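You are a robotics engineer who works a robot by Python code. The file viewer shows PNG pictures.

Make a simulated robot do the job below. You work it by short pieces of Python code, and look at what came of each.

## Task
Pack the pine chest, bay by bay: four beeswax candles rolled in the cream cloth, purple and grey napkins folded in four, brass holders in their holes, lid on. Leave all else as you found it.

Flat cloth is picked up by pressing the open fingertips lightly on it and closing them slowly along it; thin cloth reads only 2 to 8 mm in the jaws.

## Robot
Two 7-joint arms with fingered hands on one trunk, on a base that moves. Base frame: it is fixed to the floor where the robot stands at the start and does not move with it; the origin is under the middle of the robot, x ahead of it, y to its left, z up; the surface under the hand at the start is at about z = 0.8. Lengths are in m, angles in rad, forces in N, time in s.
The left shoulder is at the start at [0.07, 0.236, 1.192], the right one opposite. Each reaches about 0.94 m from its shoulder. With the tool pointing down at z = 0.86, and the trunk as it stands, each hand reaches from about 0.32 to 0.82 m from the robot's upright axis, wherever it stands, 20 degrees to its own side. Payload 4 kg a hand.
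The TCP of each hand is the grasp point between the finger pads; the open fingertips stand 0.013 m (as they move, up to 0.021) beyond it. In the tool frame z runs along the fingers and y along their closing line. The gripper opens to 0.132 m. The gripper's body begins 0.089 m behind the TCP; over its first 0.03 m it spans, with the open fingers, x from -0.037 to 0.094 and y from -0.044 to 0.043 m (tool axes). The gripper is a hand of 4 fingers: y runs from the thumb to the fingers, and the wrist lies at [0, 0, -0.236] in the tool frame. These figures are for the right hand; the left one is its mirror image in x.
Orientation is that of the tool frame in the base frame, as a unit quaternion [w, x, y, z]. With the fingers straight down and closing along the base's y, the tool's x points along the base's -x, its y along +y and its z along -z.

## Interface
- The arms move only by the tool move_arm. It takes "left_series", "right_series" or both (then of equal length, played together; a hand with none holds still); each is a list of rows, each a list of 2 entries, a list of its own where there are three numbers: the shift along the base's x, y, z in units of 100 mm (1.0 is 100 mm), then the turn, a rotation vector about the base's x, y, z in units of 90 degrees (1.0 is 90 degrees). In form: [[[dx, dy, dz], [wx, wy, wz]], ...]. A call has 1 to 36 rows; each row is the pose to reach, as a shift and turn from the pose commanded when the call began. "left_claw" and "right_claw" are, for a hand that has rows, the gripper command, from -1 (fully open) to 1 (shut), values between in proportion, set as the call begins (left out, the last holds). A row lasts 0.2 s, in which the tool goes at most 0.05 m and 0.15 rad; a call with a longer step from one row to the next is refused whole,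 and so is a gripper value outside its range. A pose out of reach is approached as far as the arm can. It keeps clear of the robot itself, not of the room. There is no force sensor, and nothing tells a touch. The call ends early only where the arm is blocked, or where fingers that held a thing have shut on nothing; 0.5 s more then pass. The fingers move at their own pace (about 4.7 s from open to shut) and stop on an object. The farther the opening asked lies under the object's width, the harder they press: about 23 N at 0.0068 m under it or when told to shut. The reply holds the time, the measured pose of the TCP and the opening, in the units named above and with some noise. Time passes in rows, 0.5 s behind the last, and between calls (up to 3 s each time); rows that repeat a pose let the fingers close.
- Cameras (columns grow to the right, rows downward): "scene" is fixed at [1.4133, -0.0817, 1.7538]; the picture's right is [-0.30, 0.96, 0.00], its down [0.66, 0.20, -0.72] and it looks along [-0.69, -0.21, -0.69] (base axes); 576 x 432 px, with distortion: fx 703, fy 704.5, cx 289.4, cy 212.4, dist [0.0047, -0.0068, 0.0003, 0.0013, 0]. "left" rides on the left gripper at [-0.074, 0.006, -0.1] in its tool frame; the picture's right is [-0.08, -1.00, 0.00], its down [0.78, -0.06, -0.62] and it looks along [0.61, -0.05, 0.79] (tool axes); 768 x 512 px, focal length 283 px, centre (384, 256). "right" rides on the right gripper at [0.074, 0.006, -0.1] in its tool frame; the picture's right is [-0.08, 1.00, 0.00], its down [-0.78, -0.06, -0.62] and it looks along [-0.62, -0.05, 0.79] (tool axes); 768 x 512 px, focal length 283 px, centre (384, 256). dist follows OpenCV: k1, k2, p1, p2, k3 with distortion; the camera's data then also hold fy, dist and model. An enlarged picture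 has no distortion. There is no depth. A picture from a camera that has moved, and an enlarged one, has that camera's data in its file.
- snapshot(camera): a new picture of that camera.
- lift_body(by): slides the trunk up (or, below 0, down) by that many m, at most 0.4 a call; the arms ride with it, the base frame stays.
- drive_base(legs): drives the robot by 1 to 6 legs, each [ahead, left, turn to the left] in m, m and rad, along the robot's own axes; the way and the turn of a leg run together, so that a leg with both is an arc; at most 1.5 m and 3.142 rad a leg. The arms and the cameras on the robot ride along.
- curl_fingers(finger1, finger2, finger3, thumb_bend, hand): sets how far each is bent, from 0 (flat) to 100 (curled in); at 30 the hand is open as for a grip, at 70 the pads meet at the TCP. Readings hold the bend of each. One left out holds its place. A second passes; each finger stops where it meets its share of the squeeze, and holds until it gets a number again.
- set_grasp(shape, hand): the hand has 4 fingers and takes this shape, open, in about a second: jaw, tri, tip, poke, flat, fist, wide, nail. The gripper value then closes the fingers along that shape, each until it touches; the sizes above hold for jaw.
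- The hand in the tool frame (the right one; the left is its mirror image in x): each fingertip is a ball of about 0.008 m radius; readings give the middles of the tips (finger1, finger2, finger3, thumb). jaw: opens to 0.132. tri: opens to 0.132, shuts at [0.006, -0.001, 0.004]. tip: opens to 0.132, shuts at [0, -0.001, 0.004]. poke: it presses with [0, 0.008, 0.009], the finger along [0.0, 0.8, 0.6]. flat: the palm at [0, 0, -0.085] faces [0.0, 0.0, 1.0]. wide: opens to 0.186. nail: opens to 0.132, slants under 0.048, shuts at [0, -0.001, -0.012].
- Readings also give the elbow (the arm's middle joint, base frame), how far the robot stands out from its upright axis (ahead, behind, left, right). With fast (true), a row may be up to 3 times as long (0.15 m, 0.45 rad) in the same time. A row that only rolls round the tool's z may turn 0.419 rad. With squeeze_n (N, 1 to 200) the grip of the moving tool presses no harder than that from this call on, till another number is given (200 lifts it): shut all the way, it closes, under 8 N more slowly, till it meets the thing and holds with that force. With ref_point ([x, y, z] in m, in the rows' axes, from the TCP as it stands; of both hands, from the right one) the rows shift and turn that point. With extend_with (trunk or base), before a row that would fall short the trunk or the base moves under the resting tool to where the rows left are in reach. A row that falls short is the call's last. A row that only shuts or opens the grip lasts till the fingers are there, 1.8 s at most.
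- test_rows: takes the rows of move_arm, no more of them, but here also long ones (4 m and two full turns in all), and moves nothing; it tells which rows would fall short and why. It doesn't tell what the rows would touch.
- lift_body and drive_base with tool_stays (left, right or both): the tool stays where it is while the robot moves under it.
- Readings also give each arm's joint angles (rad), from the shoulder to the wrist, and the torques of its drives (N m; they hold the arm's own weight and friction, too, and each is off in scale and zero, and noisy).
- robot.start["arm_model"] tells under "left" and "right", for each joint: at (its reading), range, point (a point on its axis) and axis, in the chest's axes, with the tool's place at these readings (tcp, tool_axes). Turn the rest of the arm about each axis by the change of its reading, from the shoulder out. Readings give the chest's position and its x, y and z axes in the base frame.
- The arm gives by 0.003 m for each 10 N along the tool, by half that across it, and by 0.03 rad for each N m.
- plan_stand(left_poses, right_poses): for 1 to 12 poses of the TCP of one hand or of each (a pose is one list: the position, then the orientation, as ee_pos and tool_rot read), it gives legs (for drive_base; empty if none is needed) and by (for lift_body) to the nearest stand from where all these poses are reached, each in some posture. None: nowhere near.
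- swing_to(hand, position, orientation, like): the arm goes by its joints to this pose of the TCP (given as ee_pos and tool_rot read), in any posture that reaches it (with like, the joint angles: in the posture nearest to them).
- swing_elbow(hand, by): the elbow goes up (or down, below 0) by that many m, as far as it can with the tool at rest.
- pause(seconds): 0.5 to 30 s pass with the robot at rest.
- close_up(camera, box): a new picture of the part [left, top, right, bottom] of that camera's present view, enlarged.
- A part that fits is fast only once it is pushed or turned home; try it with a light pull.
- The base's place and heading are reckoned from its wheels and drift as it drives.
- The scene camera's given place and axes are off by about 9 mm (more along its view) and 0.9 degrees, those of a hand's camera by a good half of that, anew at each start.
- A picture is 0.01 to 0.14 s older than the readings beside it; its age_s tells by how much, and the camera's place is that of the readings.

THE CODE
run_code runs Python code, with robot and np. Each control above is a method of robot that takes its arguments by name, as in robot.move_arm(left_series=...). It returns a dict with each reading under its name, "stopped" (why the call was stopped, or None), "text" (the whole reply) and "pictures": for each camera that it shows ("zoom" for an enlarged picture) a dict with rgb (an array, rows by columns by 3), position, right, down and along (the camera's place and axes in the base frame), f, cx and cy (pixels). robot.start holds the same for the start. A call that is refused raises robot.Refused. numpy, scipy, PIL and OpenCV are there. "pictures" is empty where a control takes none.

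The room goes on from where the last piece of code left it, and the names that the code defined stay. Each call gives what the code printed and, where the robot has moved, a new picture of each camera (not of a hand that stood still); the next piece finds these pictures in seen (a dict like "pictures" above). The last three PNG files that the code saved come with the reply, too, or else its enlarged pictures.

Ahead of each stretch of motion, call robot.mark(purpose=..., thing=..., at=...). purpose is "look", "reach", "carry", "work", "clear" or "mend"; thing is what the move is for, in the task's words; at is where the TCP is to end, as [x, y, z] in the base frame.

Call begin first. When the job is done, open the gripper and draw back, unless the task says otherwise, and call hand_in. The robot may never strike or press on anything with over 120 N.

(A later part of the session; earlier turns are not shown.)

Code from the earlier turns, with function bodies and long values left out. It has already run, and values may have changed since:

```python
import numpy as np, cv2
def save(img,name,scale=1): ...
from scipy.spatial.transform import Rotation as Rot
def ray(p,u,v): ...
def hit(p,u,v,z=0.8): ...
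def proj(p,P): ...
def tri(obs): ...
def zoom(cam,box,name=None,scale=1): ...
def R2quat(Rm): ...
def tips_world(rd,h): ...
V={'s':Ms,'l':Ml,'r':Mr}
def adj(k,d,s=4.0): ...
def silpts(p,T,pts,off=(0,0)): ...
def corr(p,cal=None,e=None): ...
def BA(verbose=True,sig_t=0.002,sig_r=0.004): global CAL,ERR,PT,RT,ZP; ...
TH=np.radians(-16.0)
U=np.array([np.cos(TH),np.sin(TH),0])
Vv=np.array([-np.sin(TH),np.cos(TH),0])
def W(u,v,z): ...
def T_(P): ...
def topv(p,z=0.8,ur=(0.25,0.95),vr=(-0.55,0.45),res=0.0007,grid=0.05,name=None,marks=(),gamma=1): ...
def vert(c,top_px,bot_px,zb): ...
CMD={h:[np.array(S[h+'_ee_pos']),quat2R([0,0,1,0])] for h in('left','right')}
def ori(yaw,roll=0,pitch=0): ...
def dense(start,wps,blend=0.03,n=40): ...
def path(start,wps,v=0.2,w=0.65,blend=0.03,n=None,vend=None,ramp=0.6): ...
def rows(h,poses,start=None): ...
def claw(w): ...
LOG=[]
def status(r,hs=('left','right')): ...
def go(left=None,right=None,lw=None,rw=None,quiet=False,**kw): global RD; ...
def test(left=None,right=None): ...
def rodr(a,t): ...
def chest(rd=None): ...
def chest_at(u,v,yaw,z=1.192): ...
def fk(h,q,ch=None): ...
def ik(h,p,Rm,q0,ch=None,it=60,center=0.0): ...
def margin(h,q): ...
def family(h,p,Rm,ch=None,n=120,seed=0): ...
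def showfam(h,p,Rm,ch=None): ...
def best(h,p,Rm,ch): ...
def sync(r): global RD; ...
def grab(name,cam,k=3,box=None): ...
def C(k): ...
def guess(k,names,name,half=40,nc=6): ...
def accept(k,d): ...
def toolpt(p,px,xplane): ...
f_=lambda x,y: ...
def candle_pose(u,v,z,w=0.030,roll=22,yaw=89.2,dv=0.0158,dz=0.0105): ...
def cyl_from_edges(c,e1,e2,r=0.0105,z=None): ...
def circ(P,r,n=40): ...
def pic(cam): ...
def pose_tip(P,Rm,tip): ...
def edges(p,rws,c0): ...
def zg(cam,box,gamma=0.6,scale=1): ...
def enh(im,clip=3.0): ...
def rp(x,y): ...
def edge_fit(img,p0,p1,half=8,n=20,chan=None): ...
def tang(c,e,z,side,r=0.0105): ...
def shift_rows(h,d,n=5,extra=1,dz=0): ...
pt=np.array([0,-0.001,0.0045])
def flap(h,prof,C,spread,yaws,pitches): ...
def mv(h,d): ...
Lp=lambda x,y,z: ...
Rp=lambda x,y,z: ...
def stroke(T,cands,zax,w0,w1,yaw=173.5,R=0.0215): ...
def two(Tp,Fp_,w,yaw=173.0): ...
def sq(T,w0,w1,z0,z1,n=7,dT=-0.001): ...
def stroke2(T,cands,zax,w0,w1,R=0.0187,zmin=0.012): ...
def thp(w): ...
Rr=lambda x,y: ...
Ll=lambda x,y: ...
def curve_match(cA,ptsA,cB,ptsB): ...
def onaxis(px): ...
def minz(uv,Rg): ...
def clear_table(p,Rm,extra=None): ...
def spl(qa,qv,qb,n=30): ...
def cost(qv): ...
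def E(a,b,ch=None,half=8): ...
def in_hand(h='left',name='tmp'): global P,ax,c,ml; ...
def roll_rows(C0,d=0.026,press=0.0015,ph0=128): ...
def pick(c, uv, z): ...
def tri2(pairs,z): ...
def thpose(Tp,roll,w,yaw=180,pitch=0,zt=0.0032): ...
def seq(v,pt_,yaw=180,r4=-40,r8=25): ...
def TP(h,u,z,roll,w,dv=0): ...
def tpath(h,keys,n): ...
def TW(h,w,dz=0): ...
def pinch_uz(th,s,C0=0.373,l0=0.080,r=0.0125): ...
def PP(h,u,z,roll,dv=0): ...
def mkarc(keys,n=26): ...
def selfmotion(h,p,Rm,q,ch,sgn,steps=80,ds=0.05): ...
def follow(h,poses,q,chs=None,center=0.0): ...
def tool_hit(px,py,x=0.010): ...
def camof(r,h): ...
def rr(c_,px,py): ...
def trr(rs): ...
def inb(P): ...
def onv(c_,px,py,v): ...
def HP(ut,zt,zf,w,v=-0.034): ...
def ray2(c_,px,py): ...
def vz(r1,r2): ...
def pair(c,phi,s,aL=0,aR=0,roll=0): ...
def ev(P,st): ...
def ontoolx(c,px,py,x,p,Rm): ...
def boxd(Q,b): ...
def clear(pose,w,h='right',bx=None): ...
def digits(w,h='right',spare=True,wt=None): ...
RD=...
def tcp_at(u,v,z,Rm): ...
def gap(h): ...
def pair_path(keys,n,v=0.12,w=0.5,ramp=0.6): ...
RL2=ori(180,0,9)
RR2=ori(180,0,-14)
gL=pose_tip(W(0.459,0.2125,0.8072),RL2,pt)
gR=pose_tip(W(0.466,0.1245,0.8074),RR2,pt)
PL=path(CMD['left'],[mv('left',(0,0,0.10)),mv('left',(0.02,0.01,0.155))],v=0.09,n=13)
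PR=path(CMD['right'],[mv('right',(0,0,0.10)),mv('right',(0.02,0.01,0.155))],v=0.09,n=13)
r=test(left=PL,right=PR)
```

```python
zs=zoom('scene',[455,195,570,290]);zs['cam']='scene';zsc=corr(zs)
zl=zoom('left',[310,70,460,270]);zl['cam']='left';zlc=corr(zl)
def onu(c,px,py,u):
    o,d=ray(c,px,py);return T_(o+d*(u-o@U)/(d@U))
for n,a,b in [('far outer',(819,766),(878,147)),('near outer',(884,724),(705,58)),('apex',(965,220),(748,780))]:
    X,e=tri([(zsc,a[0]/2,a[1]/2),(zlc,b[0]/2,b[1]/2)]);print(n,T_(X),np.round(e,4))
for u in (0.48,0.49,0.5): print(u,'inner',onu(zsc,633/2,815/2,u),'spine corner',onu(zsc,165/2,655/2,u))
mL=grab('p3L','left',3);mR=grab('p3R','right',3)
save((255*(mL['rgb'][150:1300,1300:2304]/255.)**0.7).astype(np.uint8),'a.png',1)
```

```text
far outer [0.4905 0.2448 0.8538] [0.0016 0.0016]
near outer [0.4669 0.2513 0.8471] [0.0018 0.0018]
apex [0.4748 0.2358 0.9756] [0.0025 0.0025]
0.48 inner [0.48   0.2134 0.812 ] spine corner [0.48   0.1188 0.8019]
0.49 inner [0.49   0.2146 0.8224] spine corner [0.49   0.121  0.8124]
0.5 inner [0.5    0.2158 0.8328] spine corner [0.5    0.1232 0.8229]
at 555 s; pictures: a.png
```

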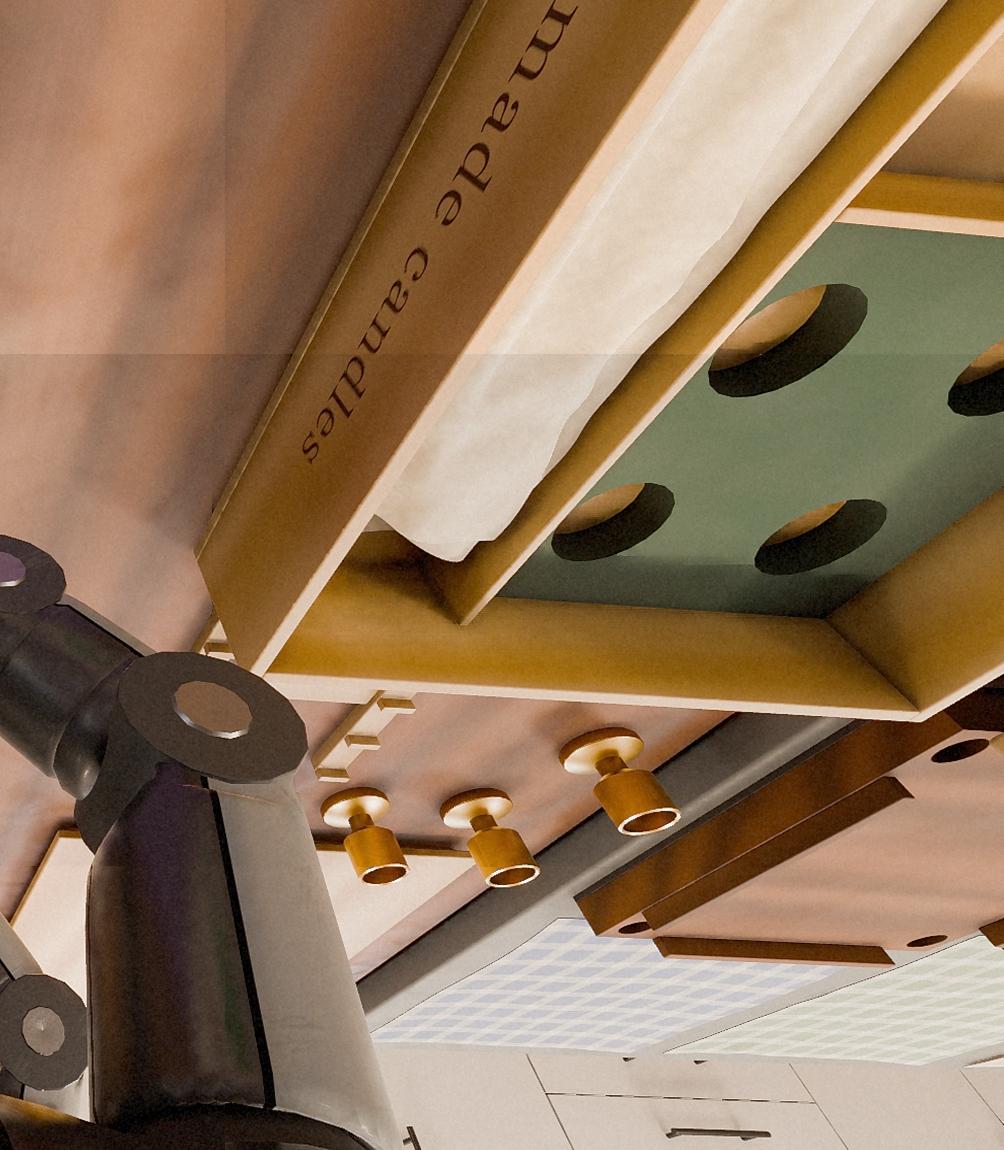

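```python
def rig_capture():
    P={h:CMD[h][0]+CMD[h][1]@pt for h in CMD};c=(P['left']+P['right'])/2
    y=CMD['left'][1][:,1];yaw=np.degrees(np.arctan2(y@Vv,y@U))%360
    R0=ori(yaw)
    return {h:(R0.T@(CMD[h][0]-c),R0.T@CMD[h][1]) for h in CMD},list(T_(c))+[yaw,0]
def rig(G,k):
    Rm=ori(k[3],k[4]);c=W(*k[:3]);return {h:(c+Rm@G[h][0],Rm@G[h][1]) for h in G}
def rig_path(G,keys,n=None,v=0.12,w=0.5,ramp=0.6):
    from scipy.ndimage import uniform_filter1d
    K=np.array(keys,float);D=[];vs=np.broadcast_to(v,len(K)-1)
    for a,b,vv in zip(K[:-1],K[1:],vs):
        A=rig(G,a);B=rig(G,b)
        T=max(max(np.linalg.norm(A[h][0]-B[h][0])/vv,Rot.from_matrix(A[h][1]@B[h][1].T).magnitude()/w) for h in A)
        m=max(2,int(T/0.01));D.append(a+(b-a)*np.linspace(0,1,m,endpoint=False)[:,None])
    D=np.concatenate(D+[K[-1:]]);k=int(ramp/0.01)//2
    D=np.concatenate([np.repeat(D[:1],k,0),D,np.repeat(D[-1:],k,0)])
    D=uniform_filter1d(D,2*k+1,axis=0,mode='nearest')
    if n is None: n=int(np.ceil(len(D)*0.01/0.2))
    idx=np.linspace(0,len(D)-1,n+1)[1:]
    D=np.stack([np.interp(idx,np.arange(len(D)),D[:,j]) for j in range(D.shape[1])],1)
    ps=[rig(G,d) for d in D]
    return [p['left'] for p in ps],[p['right'] for p in ps]
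G,k0=rig_capture();print(np.round(k0,4))
for st in [(0.12,0.07,15,1.21),(0.13,0.08,17,1.21),(0.14,0.075,20,1.21),(0.15,0.07,20,1.21)]:
    print(st,[ev(rig(G,k),st) for k in [(0.70,0.28,1.035,178,-12),(0.85,0.33,1.0,177,-28),(0.86,0.33,0.955,177,-28),(0.82,0.32,0.895,177,-15),(0.778,0.318,0.848,177,0)]])
    print('   foot',np.hypot(0.33-st[0],0.33-st[1]))
save(np.zeros((8,8,3),np.uint8),'n.png')
```

```text
[  0.4825   0.1785   0.9623 180.       0.    ]
(0.12, 0.07, 15, 1.21) [{'left': 0.25, 'right': 0.28}, {'left': 0.41, 'right': 0.28}, {'left': 0.45, 'right': 0.32}, {'left': 0.38, 'right': 0.32}, {'left': 0.02, 'right': 0.33}]
   foot 0.33421549934136807
(0.13, 0.08, 17, 1.21) [{'left': 0.27, 'right': 0.27}, {'left': 0.41, 'right': 0.27}, {'left': 0.46, 'right': 0.31}, {'left': 0.38, 'right': 0.31}, {'left': 0.06, 'right': 0.32}]
   foot 0.32015621187164245
(0.14, 0.075, 20, 1.21) [{'left': 0.28, 'right': 0.26}, {'left': 0.42, 'right': 0.26}, {'left': 0.46, 'right': 0.29}, {'left': 0.4, 'right': 0.31}, {'left': 0.02, 'right': 0.32}]
   foot 0.3180015723231569
(0.15, 0.07, 20, 1.21) [{'left': 0.28, 'right': 0.26}, {'left': 0.42, 'right': 0.25}, {'left': 0.46, 'right': 0.29}, {'left': 0.38, 'right': 0.31}, {'left': 0.12, 'right': 0.32}]
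   foot 0.31622776601683794
at 555 s; pictures: n.png
```

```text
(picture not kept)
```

```python
Ks=[(0.70,0.28,1.035,178,-12),(0.85,0.33,1.0,177,-28),(0.86,0.33,0.955,177,-28),(0.82,0.32,0.895,177,-15),(0.778,0.318,0.848,177,0)]
for st in [(0.14,0.07,10,1.21),(0.15,0.065,12,1.21),(0.15,0.065,8,1.21),(0.15,0.065,15,1.21),(0.15,0.065,12,1.16)]:
    print(st,[list(ev(rig(G,k),st).values()) for k in Ks],'foot',round(np.hypot(0.33-st[0],0.33-st[1]),3))
    print('   grey/fold2',ev(pair((0.5,0.05,0.81),90,0.088,9,14),st),ev(pair((0.5,0.15,0.81),90,0.088,9,14),st),ev(pair((0.52,0.16,0.98),90,0.088,9,14),st))
print(RD['stands out'])
save(np.zeros((8,8,3),np.uint8),'n.png')
```

```text
(0.14, 0.07, 10, 1.21) [[0.21, 0.3], [0.38, 0.29], [0.42, 0.32], [0.34, 0.3], [0.27, 0.2]] foot 0.322
   grey/fold2 {'left': 0.34, 'right': 0.15} {'left': 0.31, 'right': 0.3} {'left': 0.27, 'right': 0.24}
(0.15, 0.065, 12, 1.21) [[0.22, 0.3], [0.38, 0.27], [0.43, 0.31], [0.34, 0.31], [0.28, 0.3]] foot 0.32
   grey/fold2 {'left': 0.34, 'right': 0.1} {'left': 0.31, 'right': 0.26} {'left': 0.28, 'right': 0.19}
(0.15, 0.065, 8, 1.21) [[0.18, 0.31], [0.36, 0.26], [0.41, 0.25], [0.33, 0.24], [0.25, 0.14]] foot 0.32
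   grey/fold2 {'left': 0.34, 'right': 0.15} {'left': 0.3, 'right': 0.31} {'left': 0.24, 'right': 0.25}
(0.15, 0.065, 15, 1.21) [[0.24, 0.29], [0.4, 0.27], [0.44, 0.3], [0.35, 0.31], [0.33, 0.33]] foot 0.32
   grey/fold2 {'left': 0.35, 'right': 0.07} {'left': 0.32, 'right': 0.22} {'left': 0.3, 'right': 0.14}
(0.15, 0.065, 12, 1.16) [[0.19, 0.28], [0.34, 0.25], [0.38, 0.28], [0.31, 0.29], [0.25, 0.32]] foot 0.32
   grey/fold2 {'left': 0.36, 'right': 0.02} {'left': 0.3, 'right': 0.19} {'left': 0.26, 'right': 0.2}
[0.5, 0.29, 0.36, 0.52]
at 555 s; pictures: n.png
```

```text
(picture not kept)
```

```python
s=grab('s_now','scene',2);sc=corr(s)
pR_=corr(V['p1R']);pL_=corr(V['p3L'])
def drawv(c,uvs,zr=(0.3,1.1)):
    im=(255*(c['rgb']/255.)**0.7).astype(np.uint8).copy()
    for (u,v),col in uvs:
        q=proj(c,np.array([W(u,v,z) for z in np.linspace(*zr,30)]));q=q[np.isfinite(q).all(1)]
        q=q[(np.abs(q)<1e4).all(1)]
        if len(q)>1: cv2.polylines(im,[q.astype(np.int32)],False,col,1)
    return im
def rb(x,y,st=(0.047,0.121,15.3)):
    a=np.radians(st[2]);return (st[0]+x*np.cos(a)-y*np.sin(a),st[1]+x*np.sin(a)+y*np.cos(a))
L=[(rb(0,-0.1),(255,0,0)),(rb(0.1,-0.1),(0,255,0)),(rb(-0.1,-0.1),(0,0,255)),(rb(0,0.1),(255,255,0)),(rb(0.1,0.1),(0,255,255))]
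save(drawv(sc,L)[0:520,800:1152],'a.png',2)
save(drawv(pL_,L)[0:1100,0:1100],'b.png',1)
save(drawv(pR_,L)[700:1024,700:1100],'c.png',2)
```

```text
at 555 s; pictures: a.png, b.png, c.png
```

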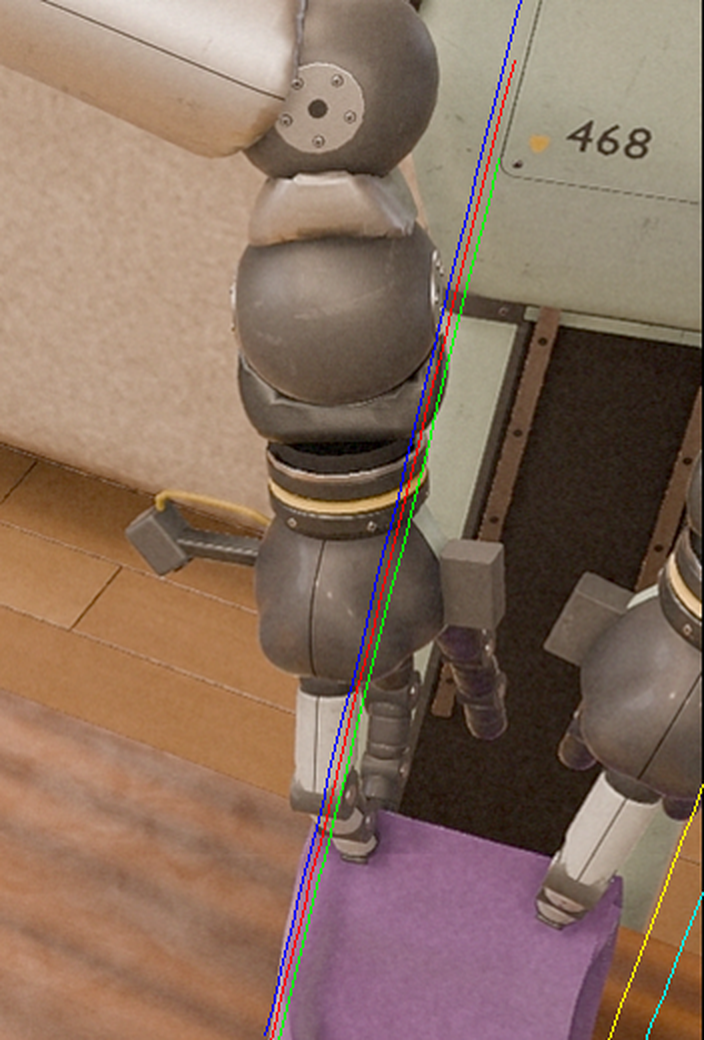

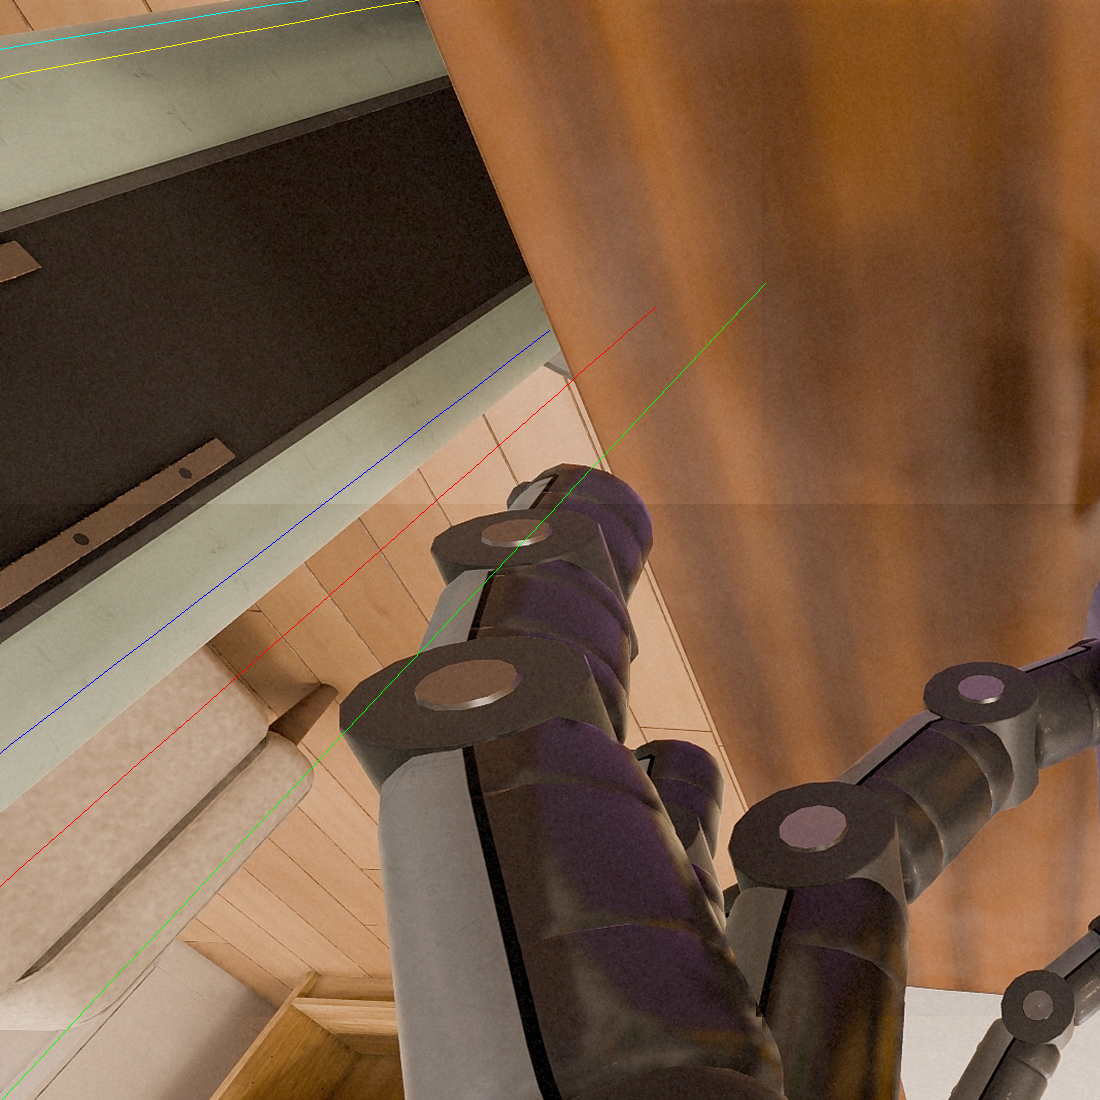

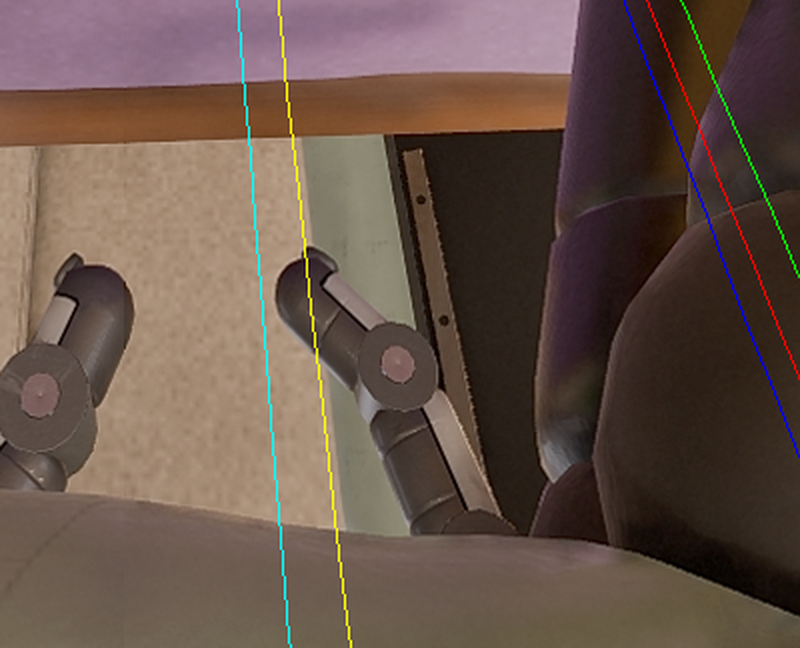

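```python
def stand_now():
    x,y,a=RD['robot x, y, heading'];p=T_(np.array([x,y,0]));return p[0],p[1],np.degrees(a-TH)
def leg_to(u,v,hd):
    u0,v0,h0=stand_now();dt=np.radians(hd-h0);a=np.radians(h0)+dt/2
    d=np.array([u-u0,v-v0]);k=1 if abs(dt)<1e-6 else (dt/2)/np.sin(dt/2)
    return [float(k*(d[0]*np.cos(a)+d[1]*np.sin(a))),float(k*(-d[0]*np.sin(a)+d[1]*np.cos(a))),float(dt)]
def ride(r,st0):
    """after a drive: carry the commanded poses along with the base"""
    global RD
    x0,y0,a0=st0;x1,y1,a1=r['robot x, y, heading'];Rz=rodr([0,0,1],a1-a0)
    for h in CMD: CMD[h]=[np.array([x1,y1,0])+Rz@(CMD[h][0]-np.array([x0,y0,0])),Rz@CMD[h][1]]
    RD=r;LOG.append(r)
print(stand_now(),leg_to(0.15,0.065,12))
PL,PR=rig_path(G,[k0,(0.51,0.25,1.035,181,-5)],v=0.11)
r=test(left=PL,right=PR)
if 'fall short' not in r['text']:
    robot.mark(purpose='carry',thing='purple napkin',at=[float(x) for x in W(0.778,0.274,0.853)])
    go(left=PL,right=PR,quiet=True)
    st0=RD['robot x, y, heading']
    r=robot.drive_base(legs=[leg_to(0.15,0.065,12)]);print(r['stopped']);ride(r,st0);status(RD)
    print(stand_now())
    save(zg('scene',[440,150,576,330],0.9,1),'b.png',1.5)
```

```text
(np.float64(0.047095959217588815), np.float64(0.12055136094368746), np.float64(15.25515486632993)) [0.0869302960951101, -0.07824319685180472, -0.05681317007977318]
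every row is in reach
left fingertips at the last pose, as now bent (base frame): [[0.495, 0.186, 1.025], [0.557, 0.145, 1.032], [0.483, 0.142, 1.032], [0.575, 0.141, 1.036]]
right fingertips at the last pose, as now bent (base frame): [[0.468, 0.055, 1.025], [0.546, 0.058, 1.034], [0.478, 0.098, 1.036], [0.562, 0.053, 1.037]]
None
left uvz [0.6171 0.2104 1.0393] err mm [ 0.1 -4.3  0.4] deg [ 0.3 -0.  -0.2] w 0.0 bend [25.0, 69.0, 25.0, 70.0] q [ 2.28  0.42 -2.05  1.96 -0.98  0.48 -0.23]
right uvz [0.6202 0.1202 1.0398] err mm [-0.3 -4.5  0.1] deg [ 0.   0.2 -0.2] w 0.0 bend [24.0, 71.0, 24.0, 70.0] q [ 2.09  0.53 -1.75  2.08 -1.2   0.28  0.29]
t 559.8 stopped None base [0.1632, 0.0224, -0.069] chest z 1.2129
(np.float64(0.15070363200683287), np.float64(0.0665162784583526), np.float64(12.04659121359732))
at 561 s; pictures: scene, right, left, b.png
```

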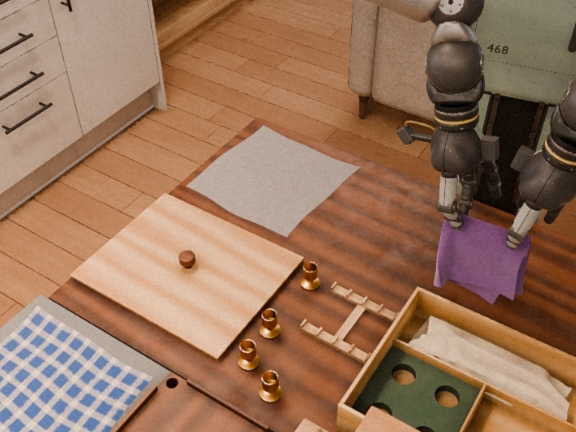

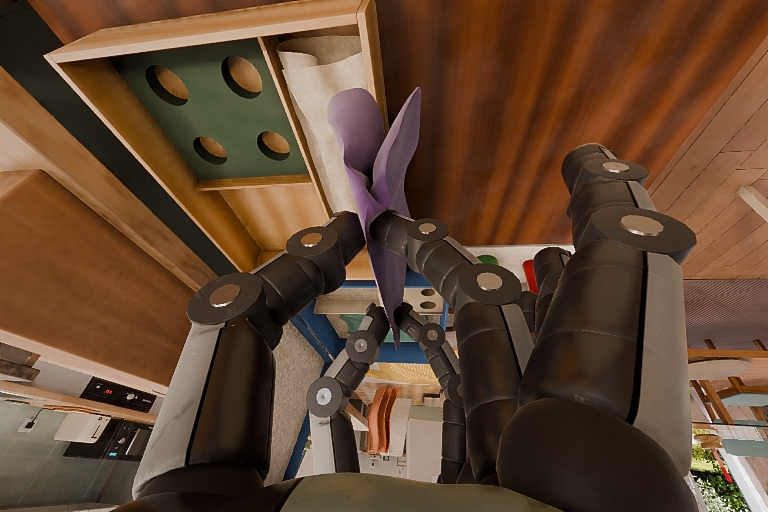

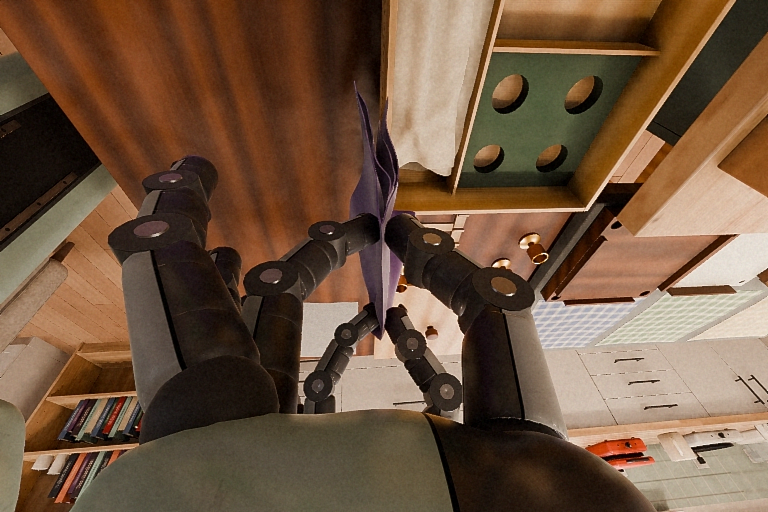

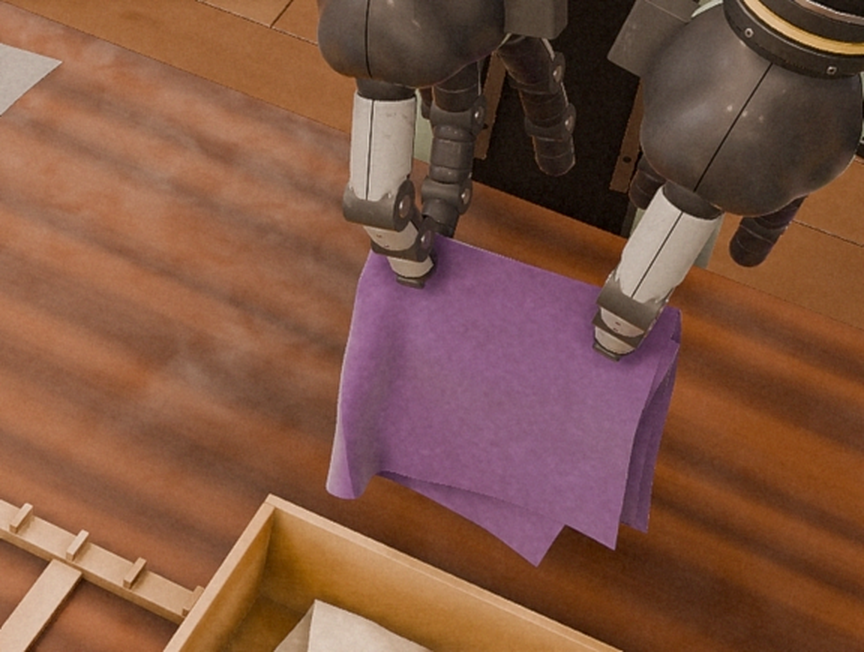

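```python
sync(RD)
mL=grab('p4L','left',3);mR=grab('p4R','right',3);cL=corr(mL);cR=corr(mR)
a=topv(cL,0.868,(0.60,0.93),(0.05,0.45),res=0.0005,gamma=0.8,grid=0.02)
b=topv(cR,0.868,(0.60,0.93),(0.05,0.45),res=0.0005,gamma=0.8,grid=0.02)
save(np.concatenate([a,b],1),'a.png')
a=topv(cL,0.837,(0.60,0.93),(0.05,0.45),res=0.0005,gamma=0.8,grid=0.02)
b=topv(cR,0.837,(0.60,0.93),(0.05,0.45),res=0.0005,gamma=0.8,grid=0.02)
save(np.concatenate([a,b],1),'b.png')
```

```text
at 564 s; pictures: a.png, b.png
```

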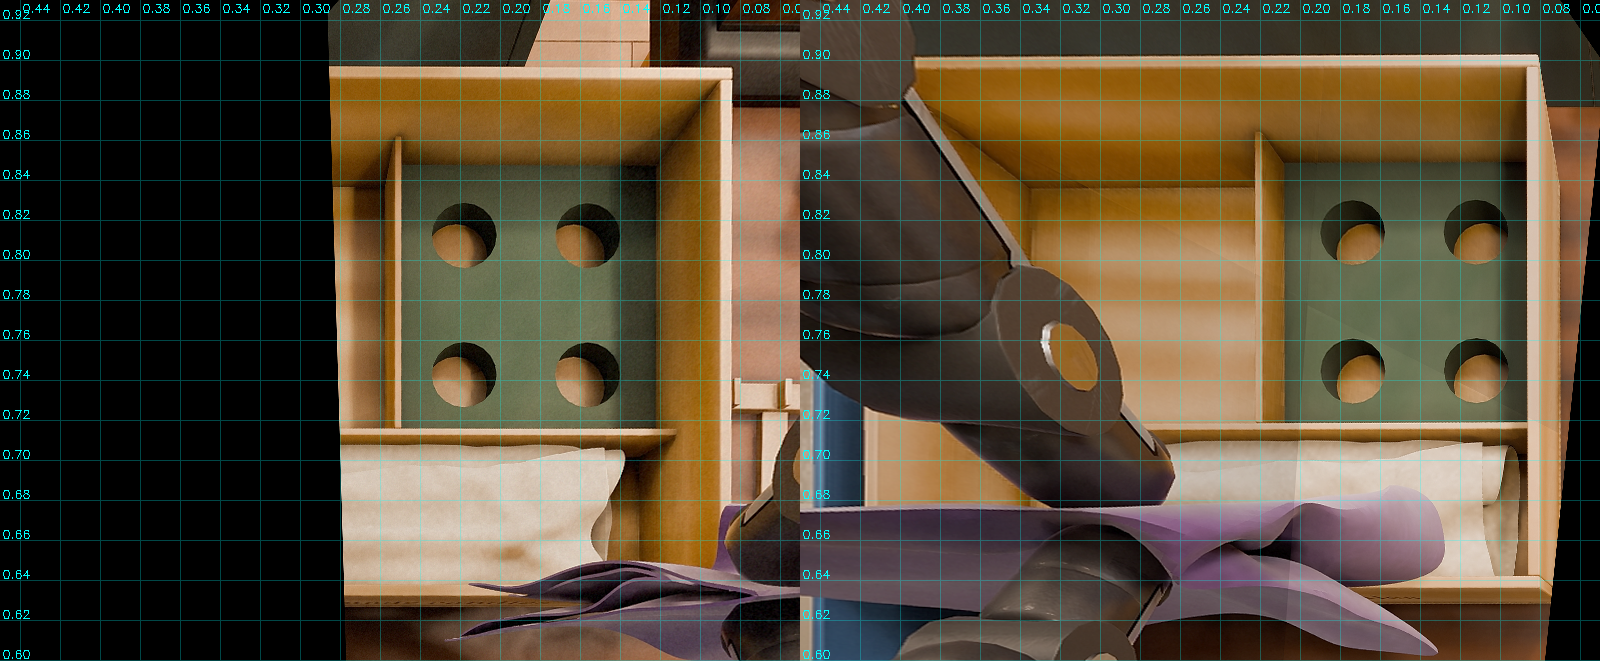

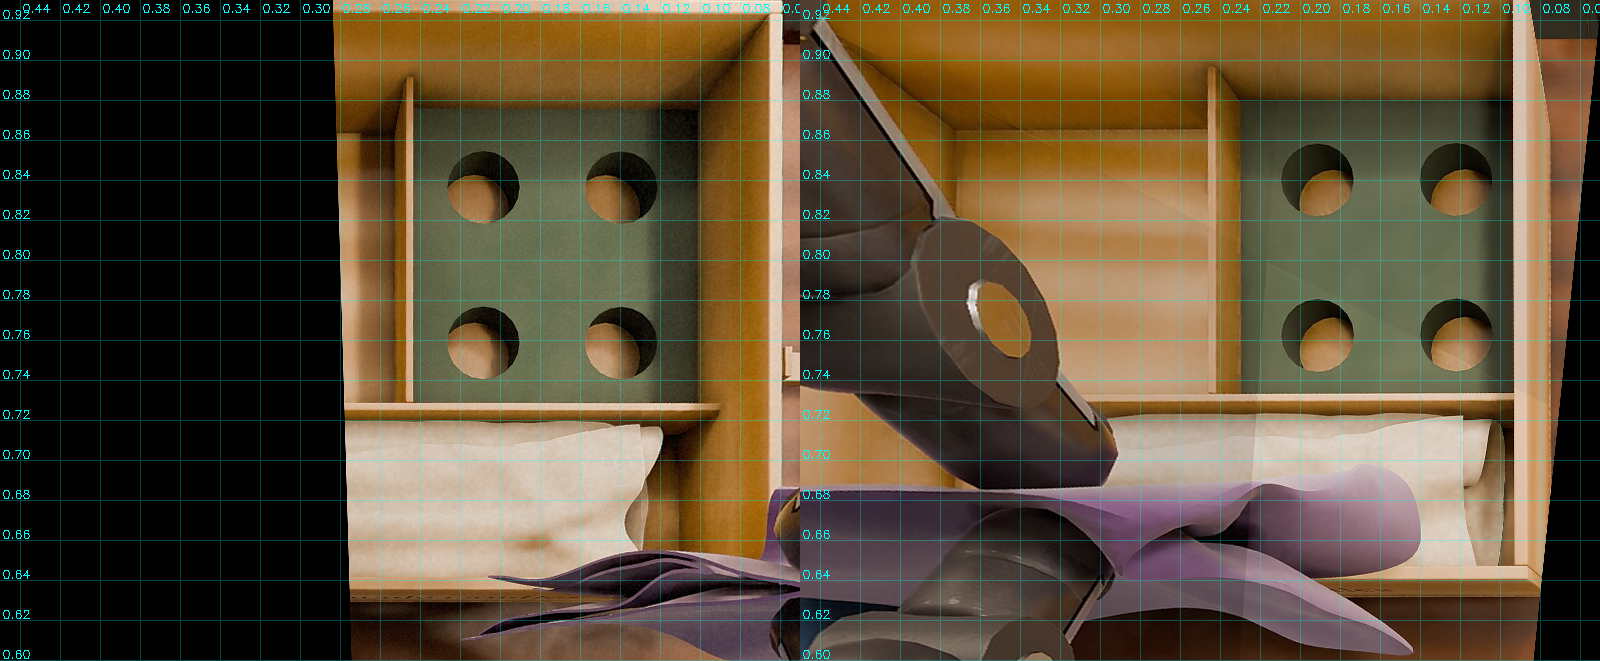

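```python
_,k1=rig_capture();k1[4]=-5;print(np.round(k1,4))
A=rig(G,k1);print({h:(np.round(T_(A[h][0]-CMD[h][0]),4),round(float(np.degrees(Rot.from_matrix(A[h][1]@CMD[h][1].T).magnitude())),2)) for h in A})
k2=(0.848,0.327,0.962,178,-24)
PL,PR=rig_path(G,[k1,(0.74,0.29,1.037,178,-14),(0.835,0.326,1.015,178,-24),k2],v=[0.11,0.09,0.06],ramp=0.8)
lay=[k2,(0.838,0.324,0.925,178,-22),(0.812,0.322,0.888,178,-13),(0.788,0.322,0.858,178,-3),(0.780,0.322,0.849,178,0)]
PL2,PR2=rig_path(G,lay,v=0.06)
print(len(PL),len(PL2))
r=test(left=PL+PL2[1::2],right=PR+PR2[1::2])
if 'fall short' not in r['text']:
    go(left=PL,right=PR)
    save(np.concatenate([zg('left',[164,0,604,300],0.7),zg('right',[164,0,604,300],0.7)],1),'a.png')
    save(zg('scene',[456,310,576,432],0.9,1),'b.png',1.5)
```

```text
[  0.62     0.1655   1.0352 177.5936  -5.    ]
{'left': (array([-0.0001, -0.0001, -0.0001]), 0.28), 'right': (array([0.    , 0.0001, 0.0001]), 0.25)}
23 15
every row is in reach
left fingertips at the last pose, as now bent (base frame): [[0.78, 0.184, 0.848], [0.84, 0.139, 0.849], [0.766, 0.14, 0.854], [0.857, 0.134, 0.851]]
right fingertips at the last pose, as now bent (base frame): [[0.745, 0.055, 0.846], [0.824, 0.054, 0.849], [0.759, 0.097, 0.858], [0.84, 0.048, 0.85]]
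left uvz [0.8431 0.3712 0.9645] err mm [-0.6 -0.7  0.4] deg [-0.3 -0.1 -0. ] w 0.0 bend [25.0, 69.0, 24.0, 70.0] q [ 1.94  0.47 -2.17  1.31 -0.78  0.3  -0.86]
right uvz [0.8472 0.2817 0.9668] err mm [ 0.3 -0.2 -0.3] deg [-0.1  0.  -0.1] w 0.0 bend [24.0, 71.0, 24.0, 69.0] q [ 1.87 -0.04 -2.03  1.1  -0.96  0.1  -0.14]
t 569.3 stopped None base [0.163, 0.0226, -0.069] chest z 1.2134
at 570 s; pictures: scene, right, left, a.png, b.png
```

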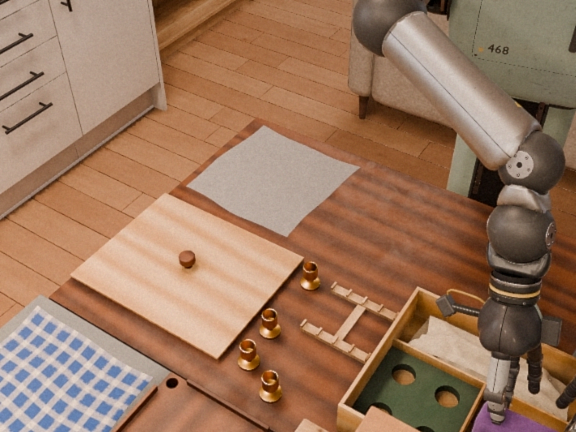

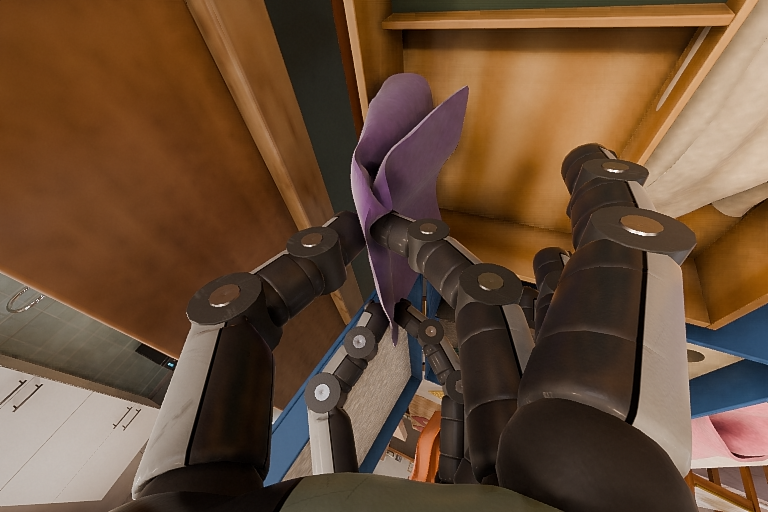

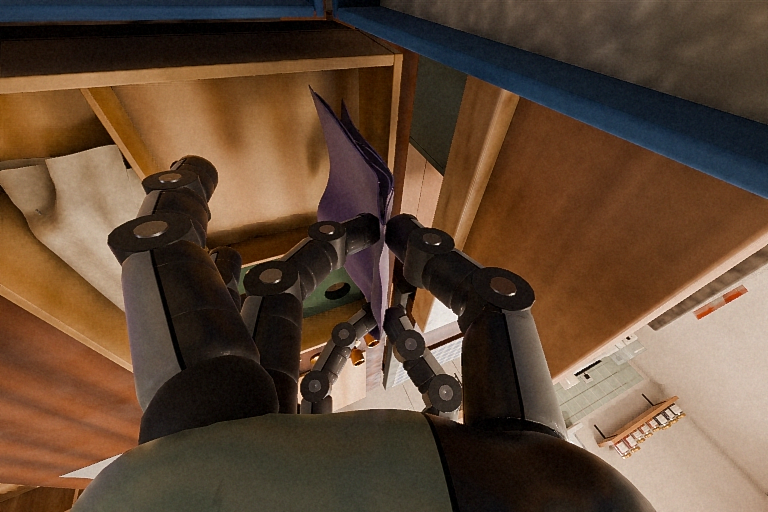

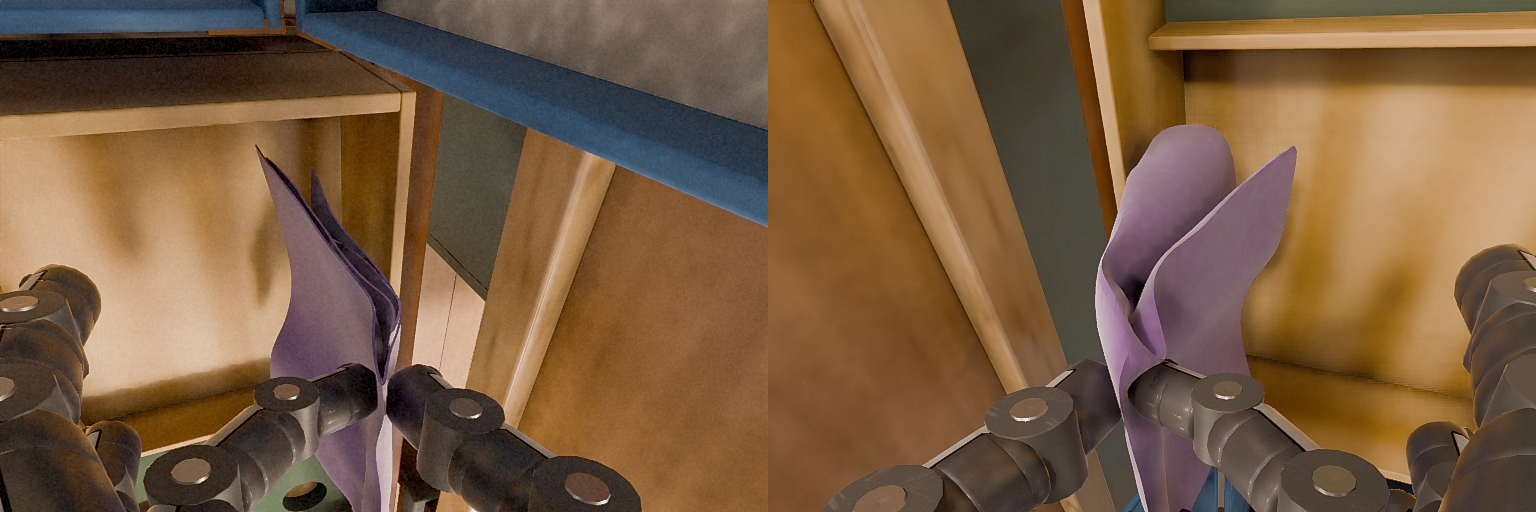

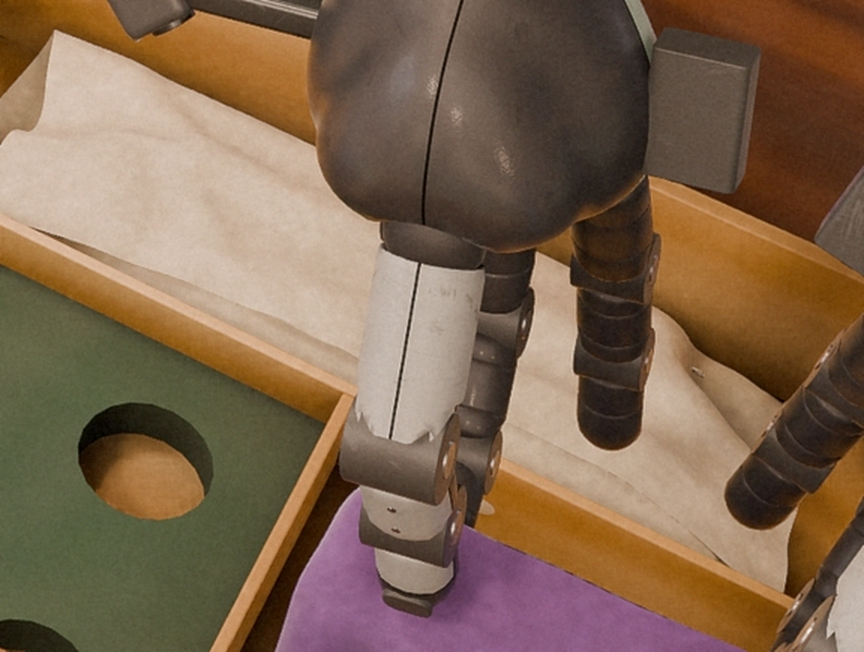

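```python
mL=grab('p5L','left',1);mR=grab('p5R','right',1);cL=corr(mL);cR=corr(mR)
for z_ in (0.838,0.848,0.858):
    print(z_,[T_(hit(cL,*q,z_)).round(3).tolist() for q in [(309,85),(342,98)]],[T_(hit(cR,*q,z_)).round(3).tolist() for q in [(468,86),(428,78),(385,80)]])
print('left wall inner top',T_(hit(cL,200,80,0.868)),'far wall inner top',T_(hit(cL,390,120,0.868)),'blue rim',T_(hit(cL,200,18,0.872)))
print('cross div',T_(hit(cR,560,19,0.837)),'far floor',T_(hit(cR,403,50,0.805)))
save(np.zeros((8,8,3),np.uint8),'n.png')
```

```text
0.838 [[0.843, 0.397, 0.838], [0.865, 0.387, 0.838]] [[0.839, 0.272, 0.838], [0.865, 0.268, 0.838], [0.896, 0.271, 0.838]]
0.848 [[0.841, 0.4, 0.848], [0.862, 0.39, 0.848]] [[0.837, 0.268, 0.848], [0.862, 0.264, 0.848], [0.891, 0.267, 0.848]]
0.858 [[0.839, 0.403, 0.858], [0.859, 0.394, 0.858]] [[0.835, 0.264, 0.858], [0.859, 0.261, 0.858], [0.887, 0.263, 0.858]]
left wall inner top [0.7837 0.4125 0.868 ] far wall inner top [0.8896 0.3802 0.868 ] blue rim [0.7932 0.4368 0.872 ]
cross div [0.7974 0.2392 0.837 ] far floor [0.8947 0.2629 0.805 ]
at 570 s; pictures: n.png
```

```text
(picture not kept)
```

```python
lay=[k2,(0.870,0.326,0.950,178,-22),(0.854,0.324,0.918,178,-19),(0.817,0.323,0.912,178,-11),(0.792,0.323,0.902,178,-5)]
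PL,PR=rig_path(G,lay,v=0.05,ramp=0.5)
print(len(PL))
r=test(left=PL,right=PR)
if 'fall short' not in r['text']:
    go(left=PL,right=PR)
    save(np.concatenate([zg('left',[214,20,654,320],0.7),zg('right',[114,20,554,320],0.7)],1),'a.png')
```

```text
15
every row is in reach
left fingertips at the last pose, as now bent (base frame): [[0.791, 0.181, 0.893], [0.851, 0.137, 0.899], [0.776, 0.138, 0.899], [0.868, 0.132, 0.903]]
right fingertips at the last pose, as now bent (base frame): [[0.757, 0.053, 0.891], [0.835, 0.052, 0.9], [0.769, 0.095, 0.903], [0.85, 0.046, 0.904]]
left uvz [0.7884 0.3666 0.906 ] err mm [-0.3 -1.2  0.1] deg [-0.   0.   0.1] w 0.0 bend [25.0, 69.0, 24.0, 70.0] q [ 1.85  0.33 -2.2   1.12 -1.01  0.55 -0.93]
right uvz [0.7923 0.278  0.9069] err mm [-0.3  0.2  0.2] deg [-0.1  0.2  0. ] w 0.0 bend [24.0, 71.0, 24.0, 69.0] q [ 1.75 -0.06 -1.99  0.96 -1.04  0.36 -0.2 ]
t 573.0 stopped None base [0.163, 0.0226, -0.069] chest z 1.2132
at 573 s; pictures: scene, right, left, a.png
```

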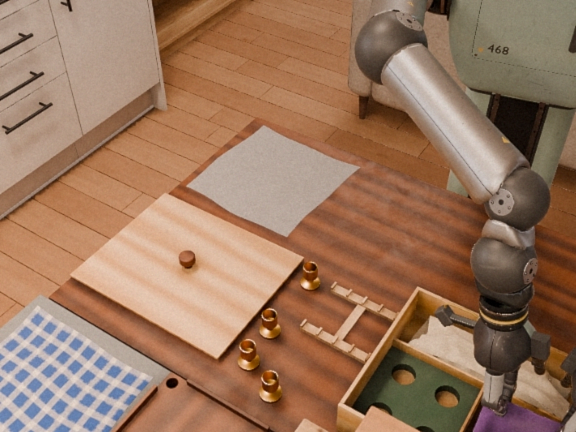

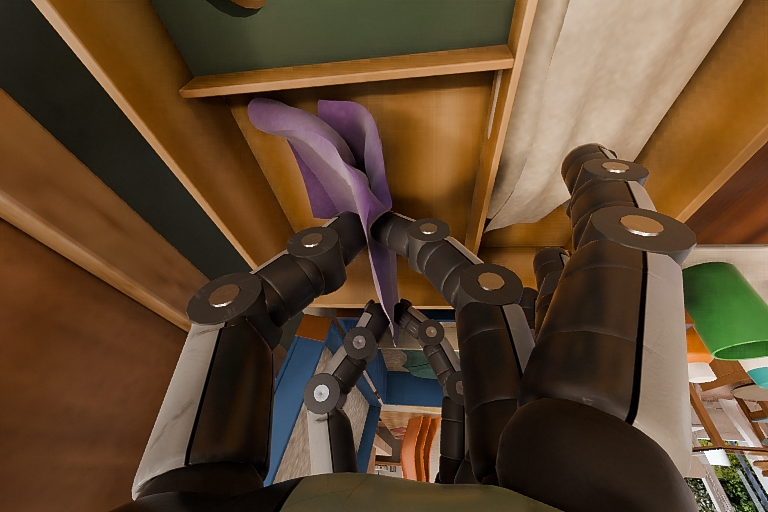

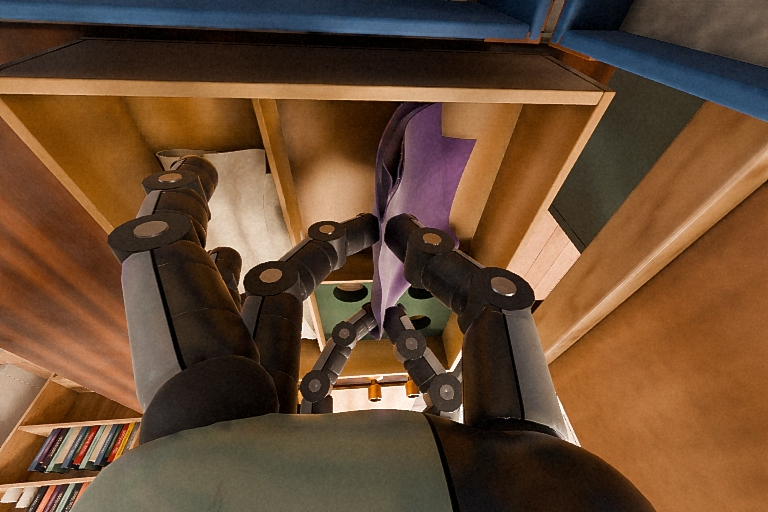

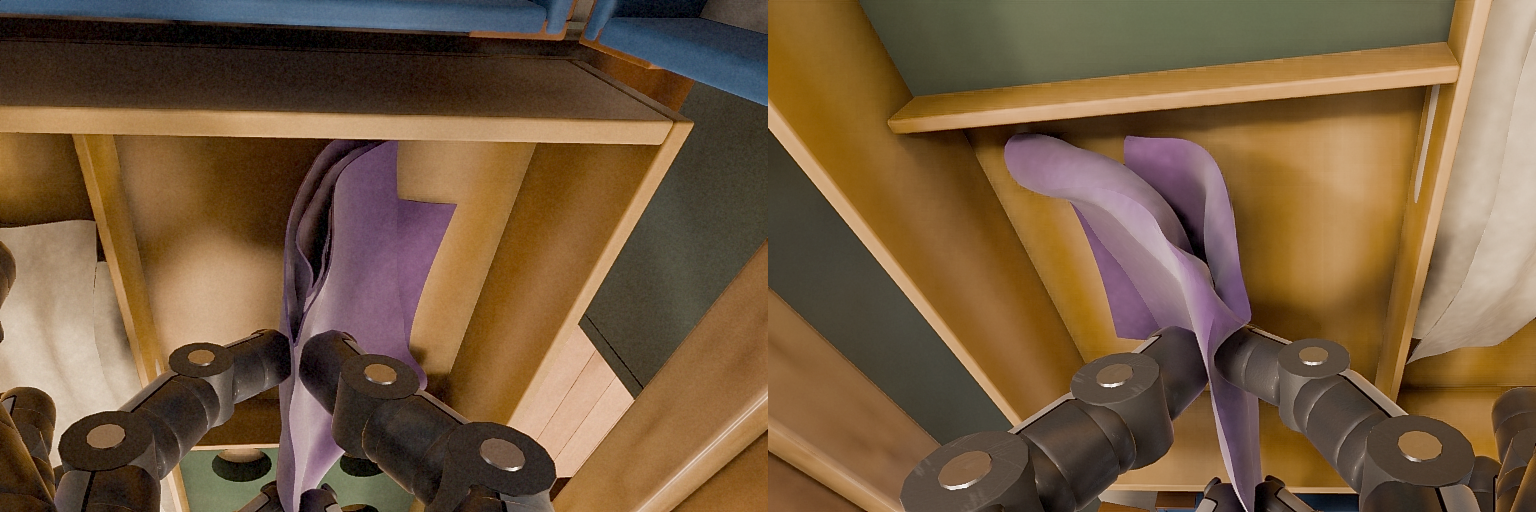

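```python
mL=grab('p6L','left',1);mR=grab('p6R','right',1);cL=corr(mL);cR=corr(mR)
for z_ in (0.807,0.812,0.82):
    print(z_,[T_(hit(cL,*q,z_)).round(3).tolist() for q in [(441,120),(476,139),(450,215)]],[T_(hit(cR,*q,z_)).round(3).tolist() for q in [(318,101),(252,100),(313,217),(288,138)]])
print('far floor',T_(hit(cL,515,120,0.805)),T_(hit(cR,245,140,0.805)))
save(np.zeros((8,8,3),np.uint8),'n.png')
```

```text
0.807 [[0.835, 0.381, 0.807], [0.863, 0.368, 0.807], [0.859, 0.298, 0.807]] [[0.834, 0.263, 0.807], [0.876, 0.259, 0.807], [0.868, 0.36, 0.807], [0.862, 0.285, 0.807]]
0.812 [[0.833, 0.383, 0.812], [0.861, 0.37, 0.812], [0.857, 0.302, 0.812]] [[0.833, 0.26, 0.812], [0.873, 0.257, 0.812], [0.866, 0.355, 0.812], [0.86, 0.282, 0.812]]
0.82 [[0.831, 0.386, 0.82], [0.857, 0.374, 0.82], [0.853, 0.309, 0.82]] [[0.83, 0.257, 0.82], [0.868, 0.254, 0.82], [0.861, 0.348, 0.82], [0.856, 0.278, 0.82]]
far floor [0.888  0.3805 0.805 ] [0.8953 0.2851 0.805 ]
at 573 s; pictures: n.png
```

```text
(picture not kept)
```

```python
k3=lay[-1];k4=(0.800,0.324,0.868,178,-7)
PL,PR=rig_path(G,[k3,k4],v=0.04,ramp=0.5)
r=test(left=PL,right=PR)
if 'fall short' not in r['text']:
    go(left=PL,right=PR)
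    mL=grab('p7L','left',1);mR=grab('p7R','right',1);cL=corr(mL);cR=corr(mR)
    save(np.concatenate([zg('left',[214,40,654,340],0.7),zg('right',[114,40,554,340],0.7)],1),'a.png')
```

```text
every row is in reach
left fingertips at the last pose, as now bent (base frame): [[0.799, 0.18, 0.856], [0.859, 0.136, 0.865], [0.784, 0.137, 0.862], [0.876, 0.131, 0.869]]
right fingertips at the last pose, as now bent (base frame): [[0.765, 0.051, 0.854], [0.843, 0.05, 0.866], [0.777, 0.094, 0.866], [0.858, 0.045, 0.87]]
left uvz [0.7961 0.3676 0.8718] err mm [-0.4 -1.3  0. ] deg [-0.2 -0.1 -0. ] w 0.0 bend [25.0, 69.0, 24.0, 70.0] q [ 1.78  0.34 -2.2   1.1  -0.93  0.48 -0.93]
right uvz [0.8004 0.2792 0.8729] err mm [0.1 0.4 0.2] deg [-0.1  0.1 -0. ] w 0.0 bend [24.0, 71.0, 24.0, 69.0] q [ 1.7  -0.08 -2.04  0.94 -0.96  0.32 -0.19]
t 574.8 stopped None base [0.163, 0.0226, -0.069] chest z 1.2159
at 575 s; pictures: scene, right, left, a.png
```

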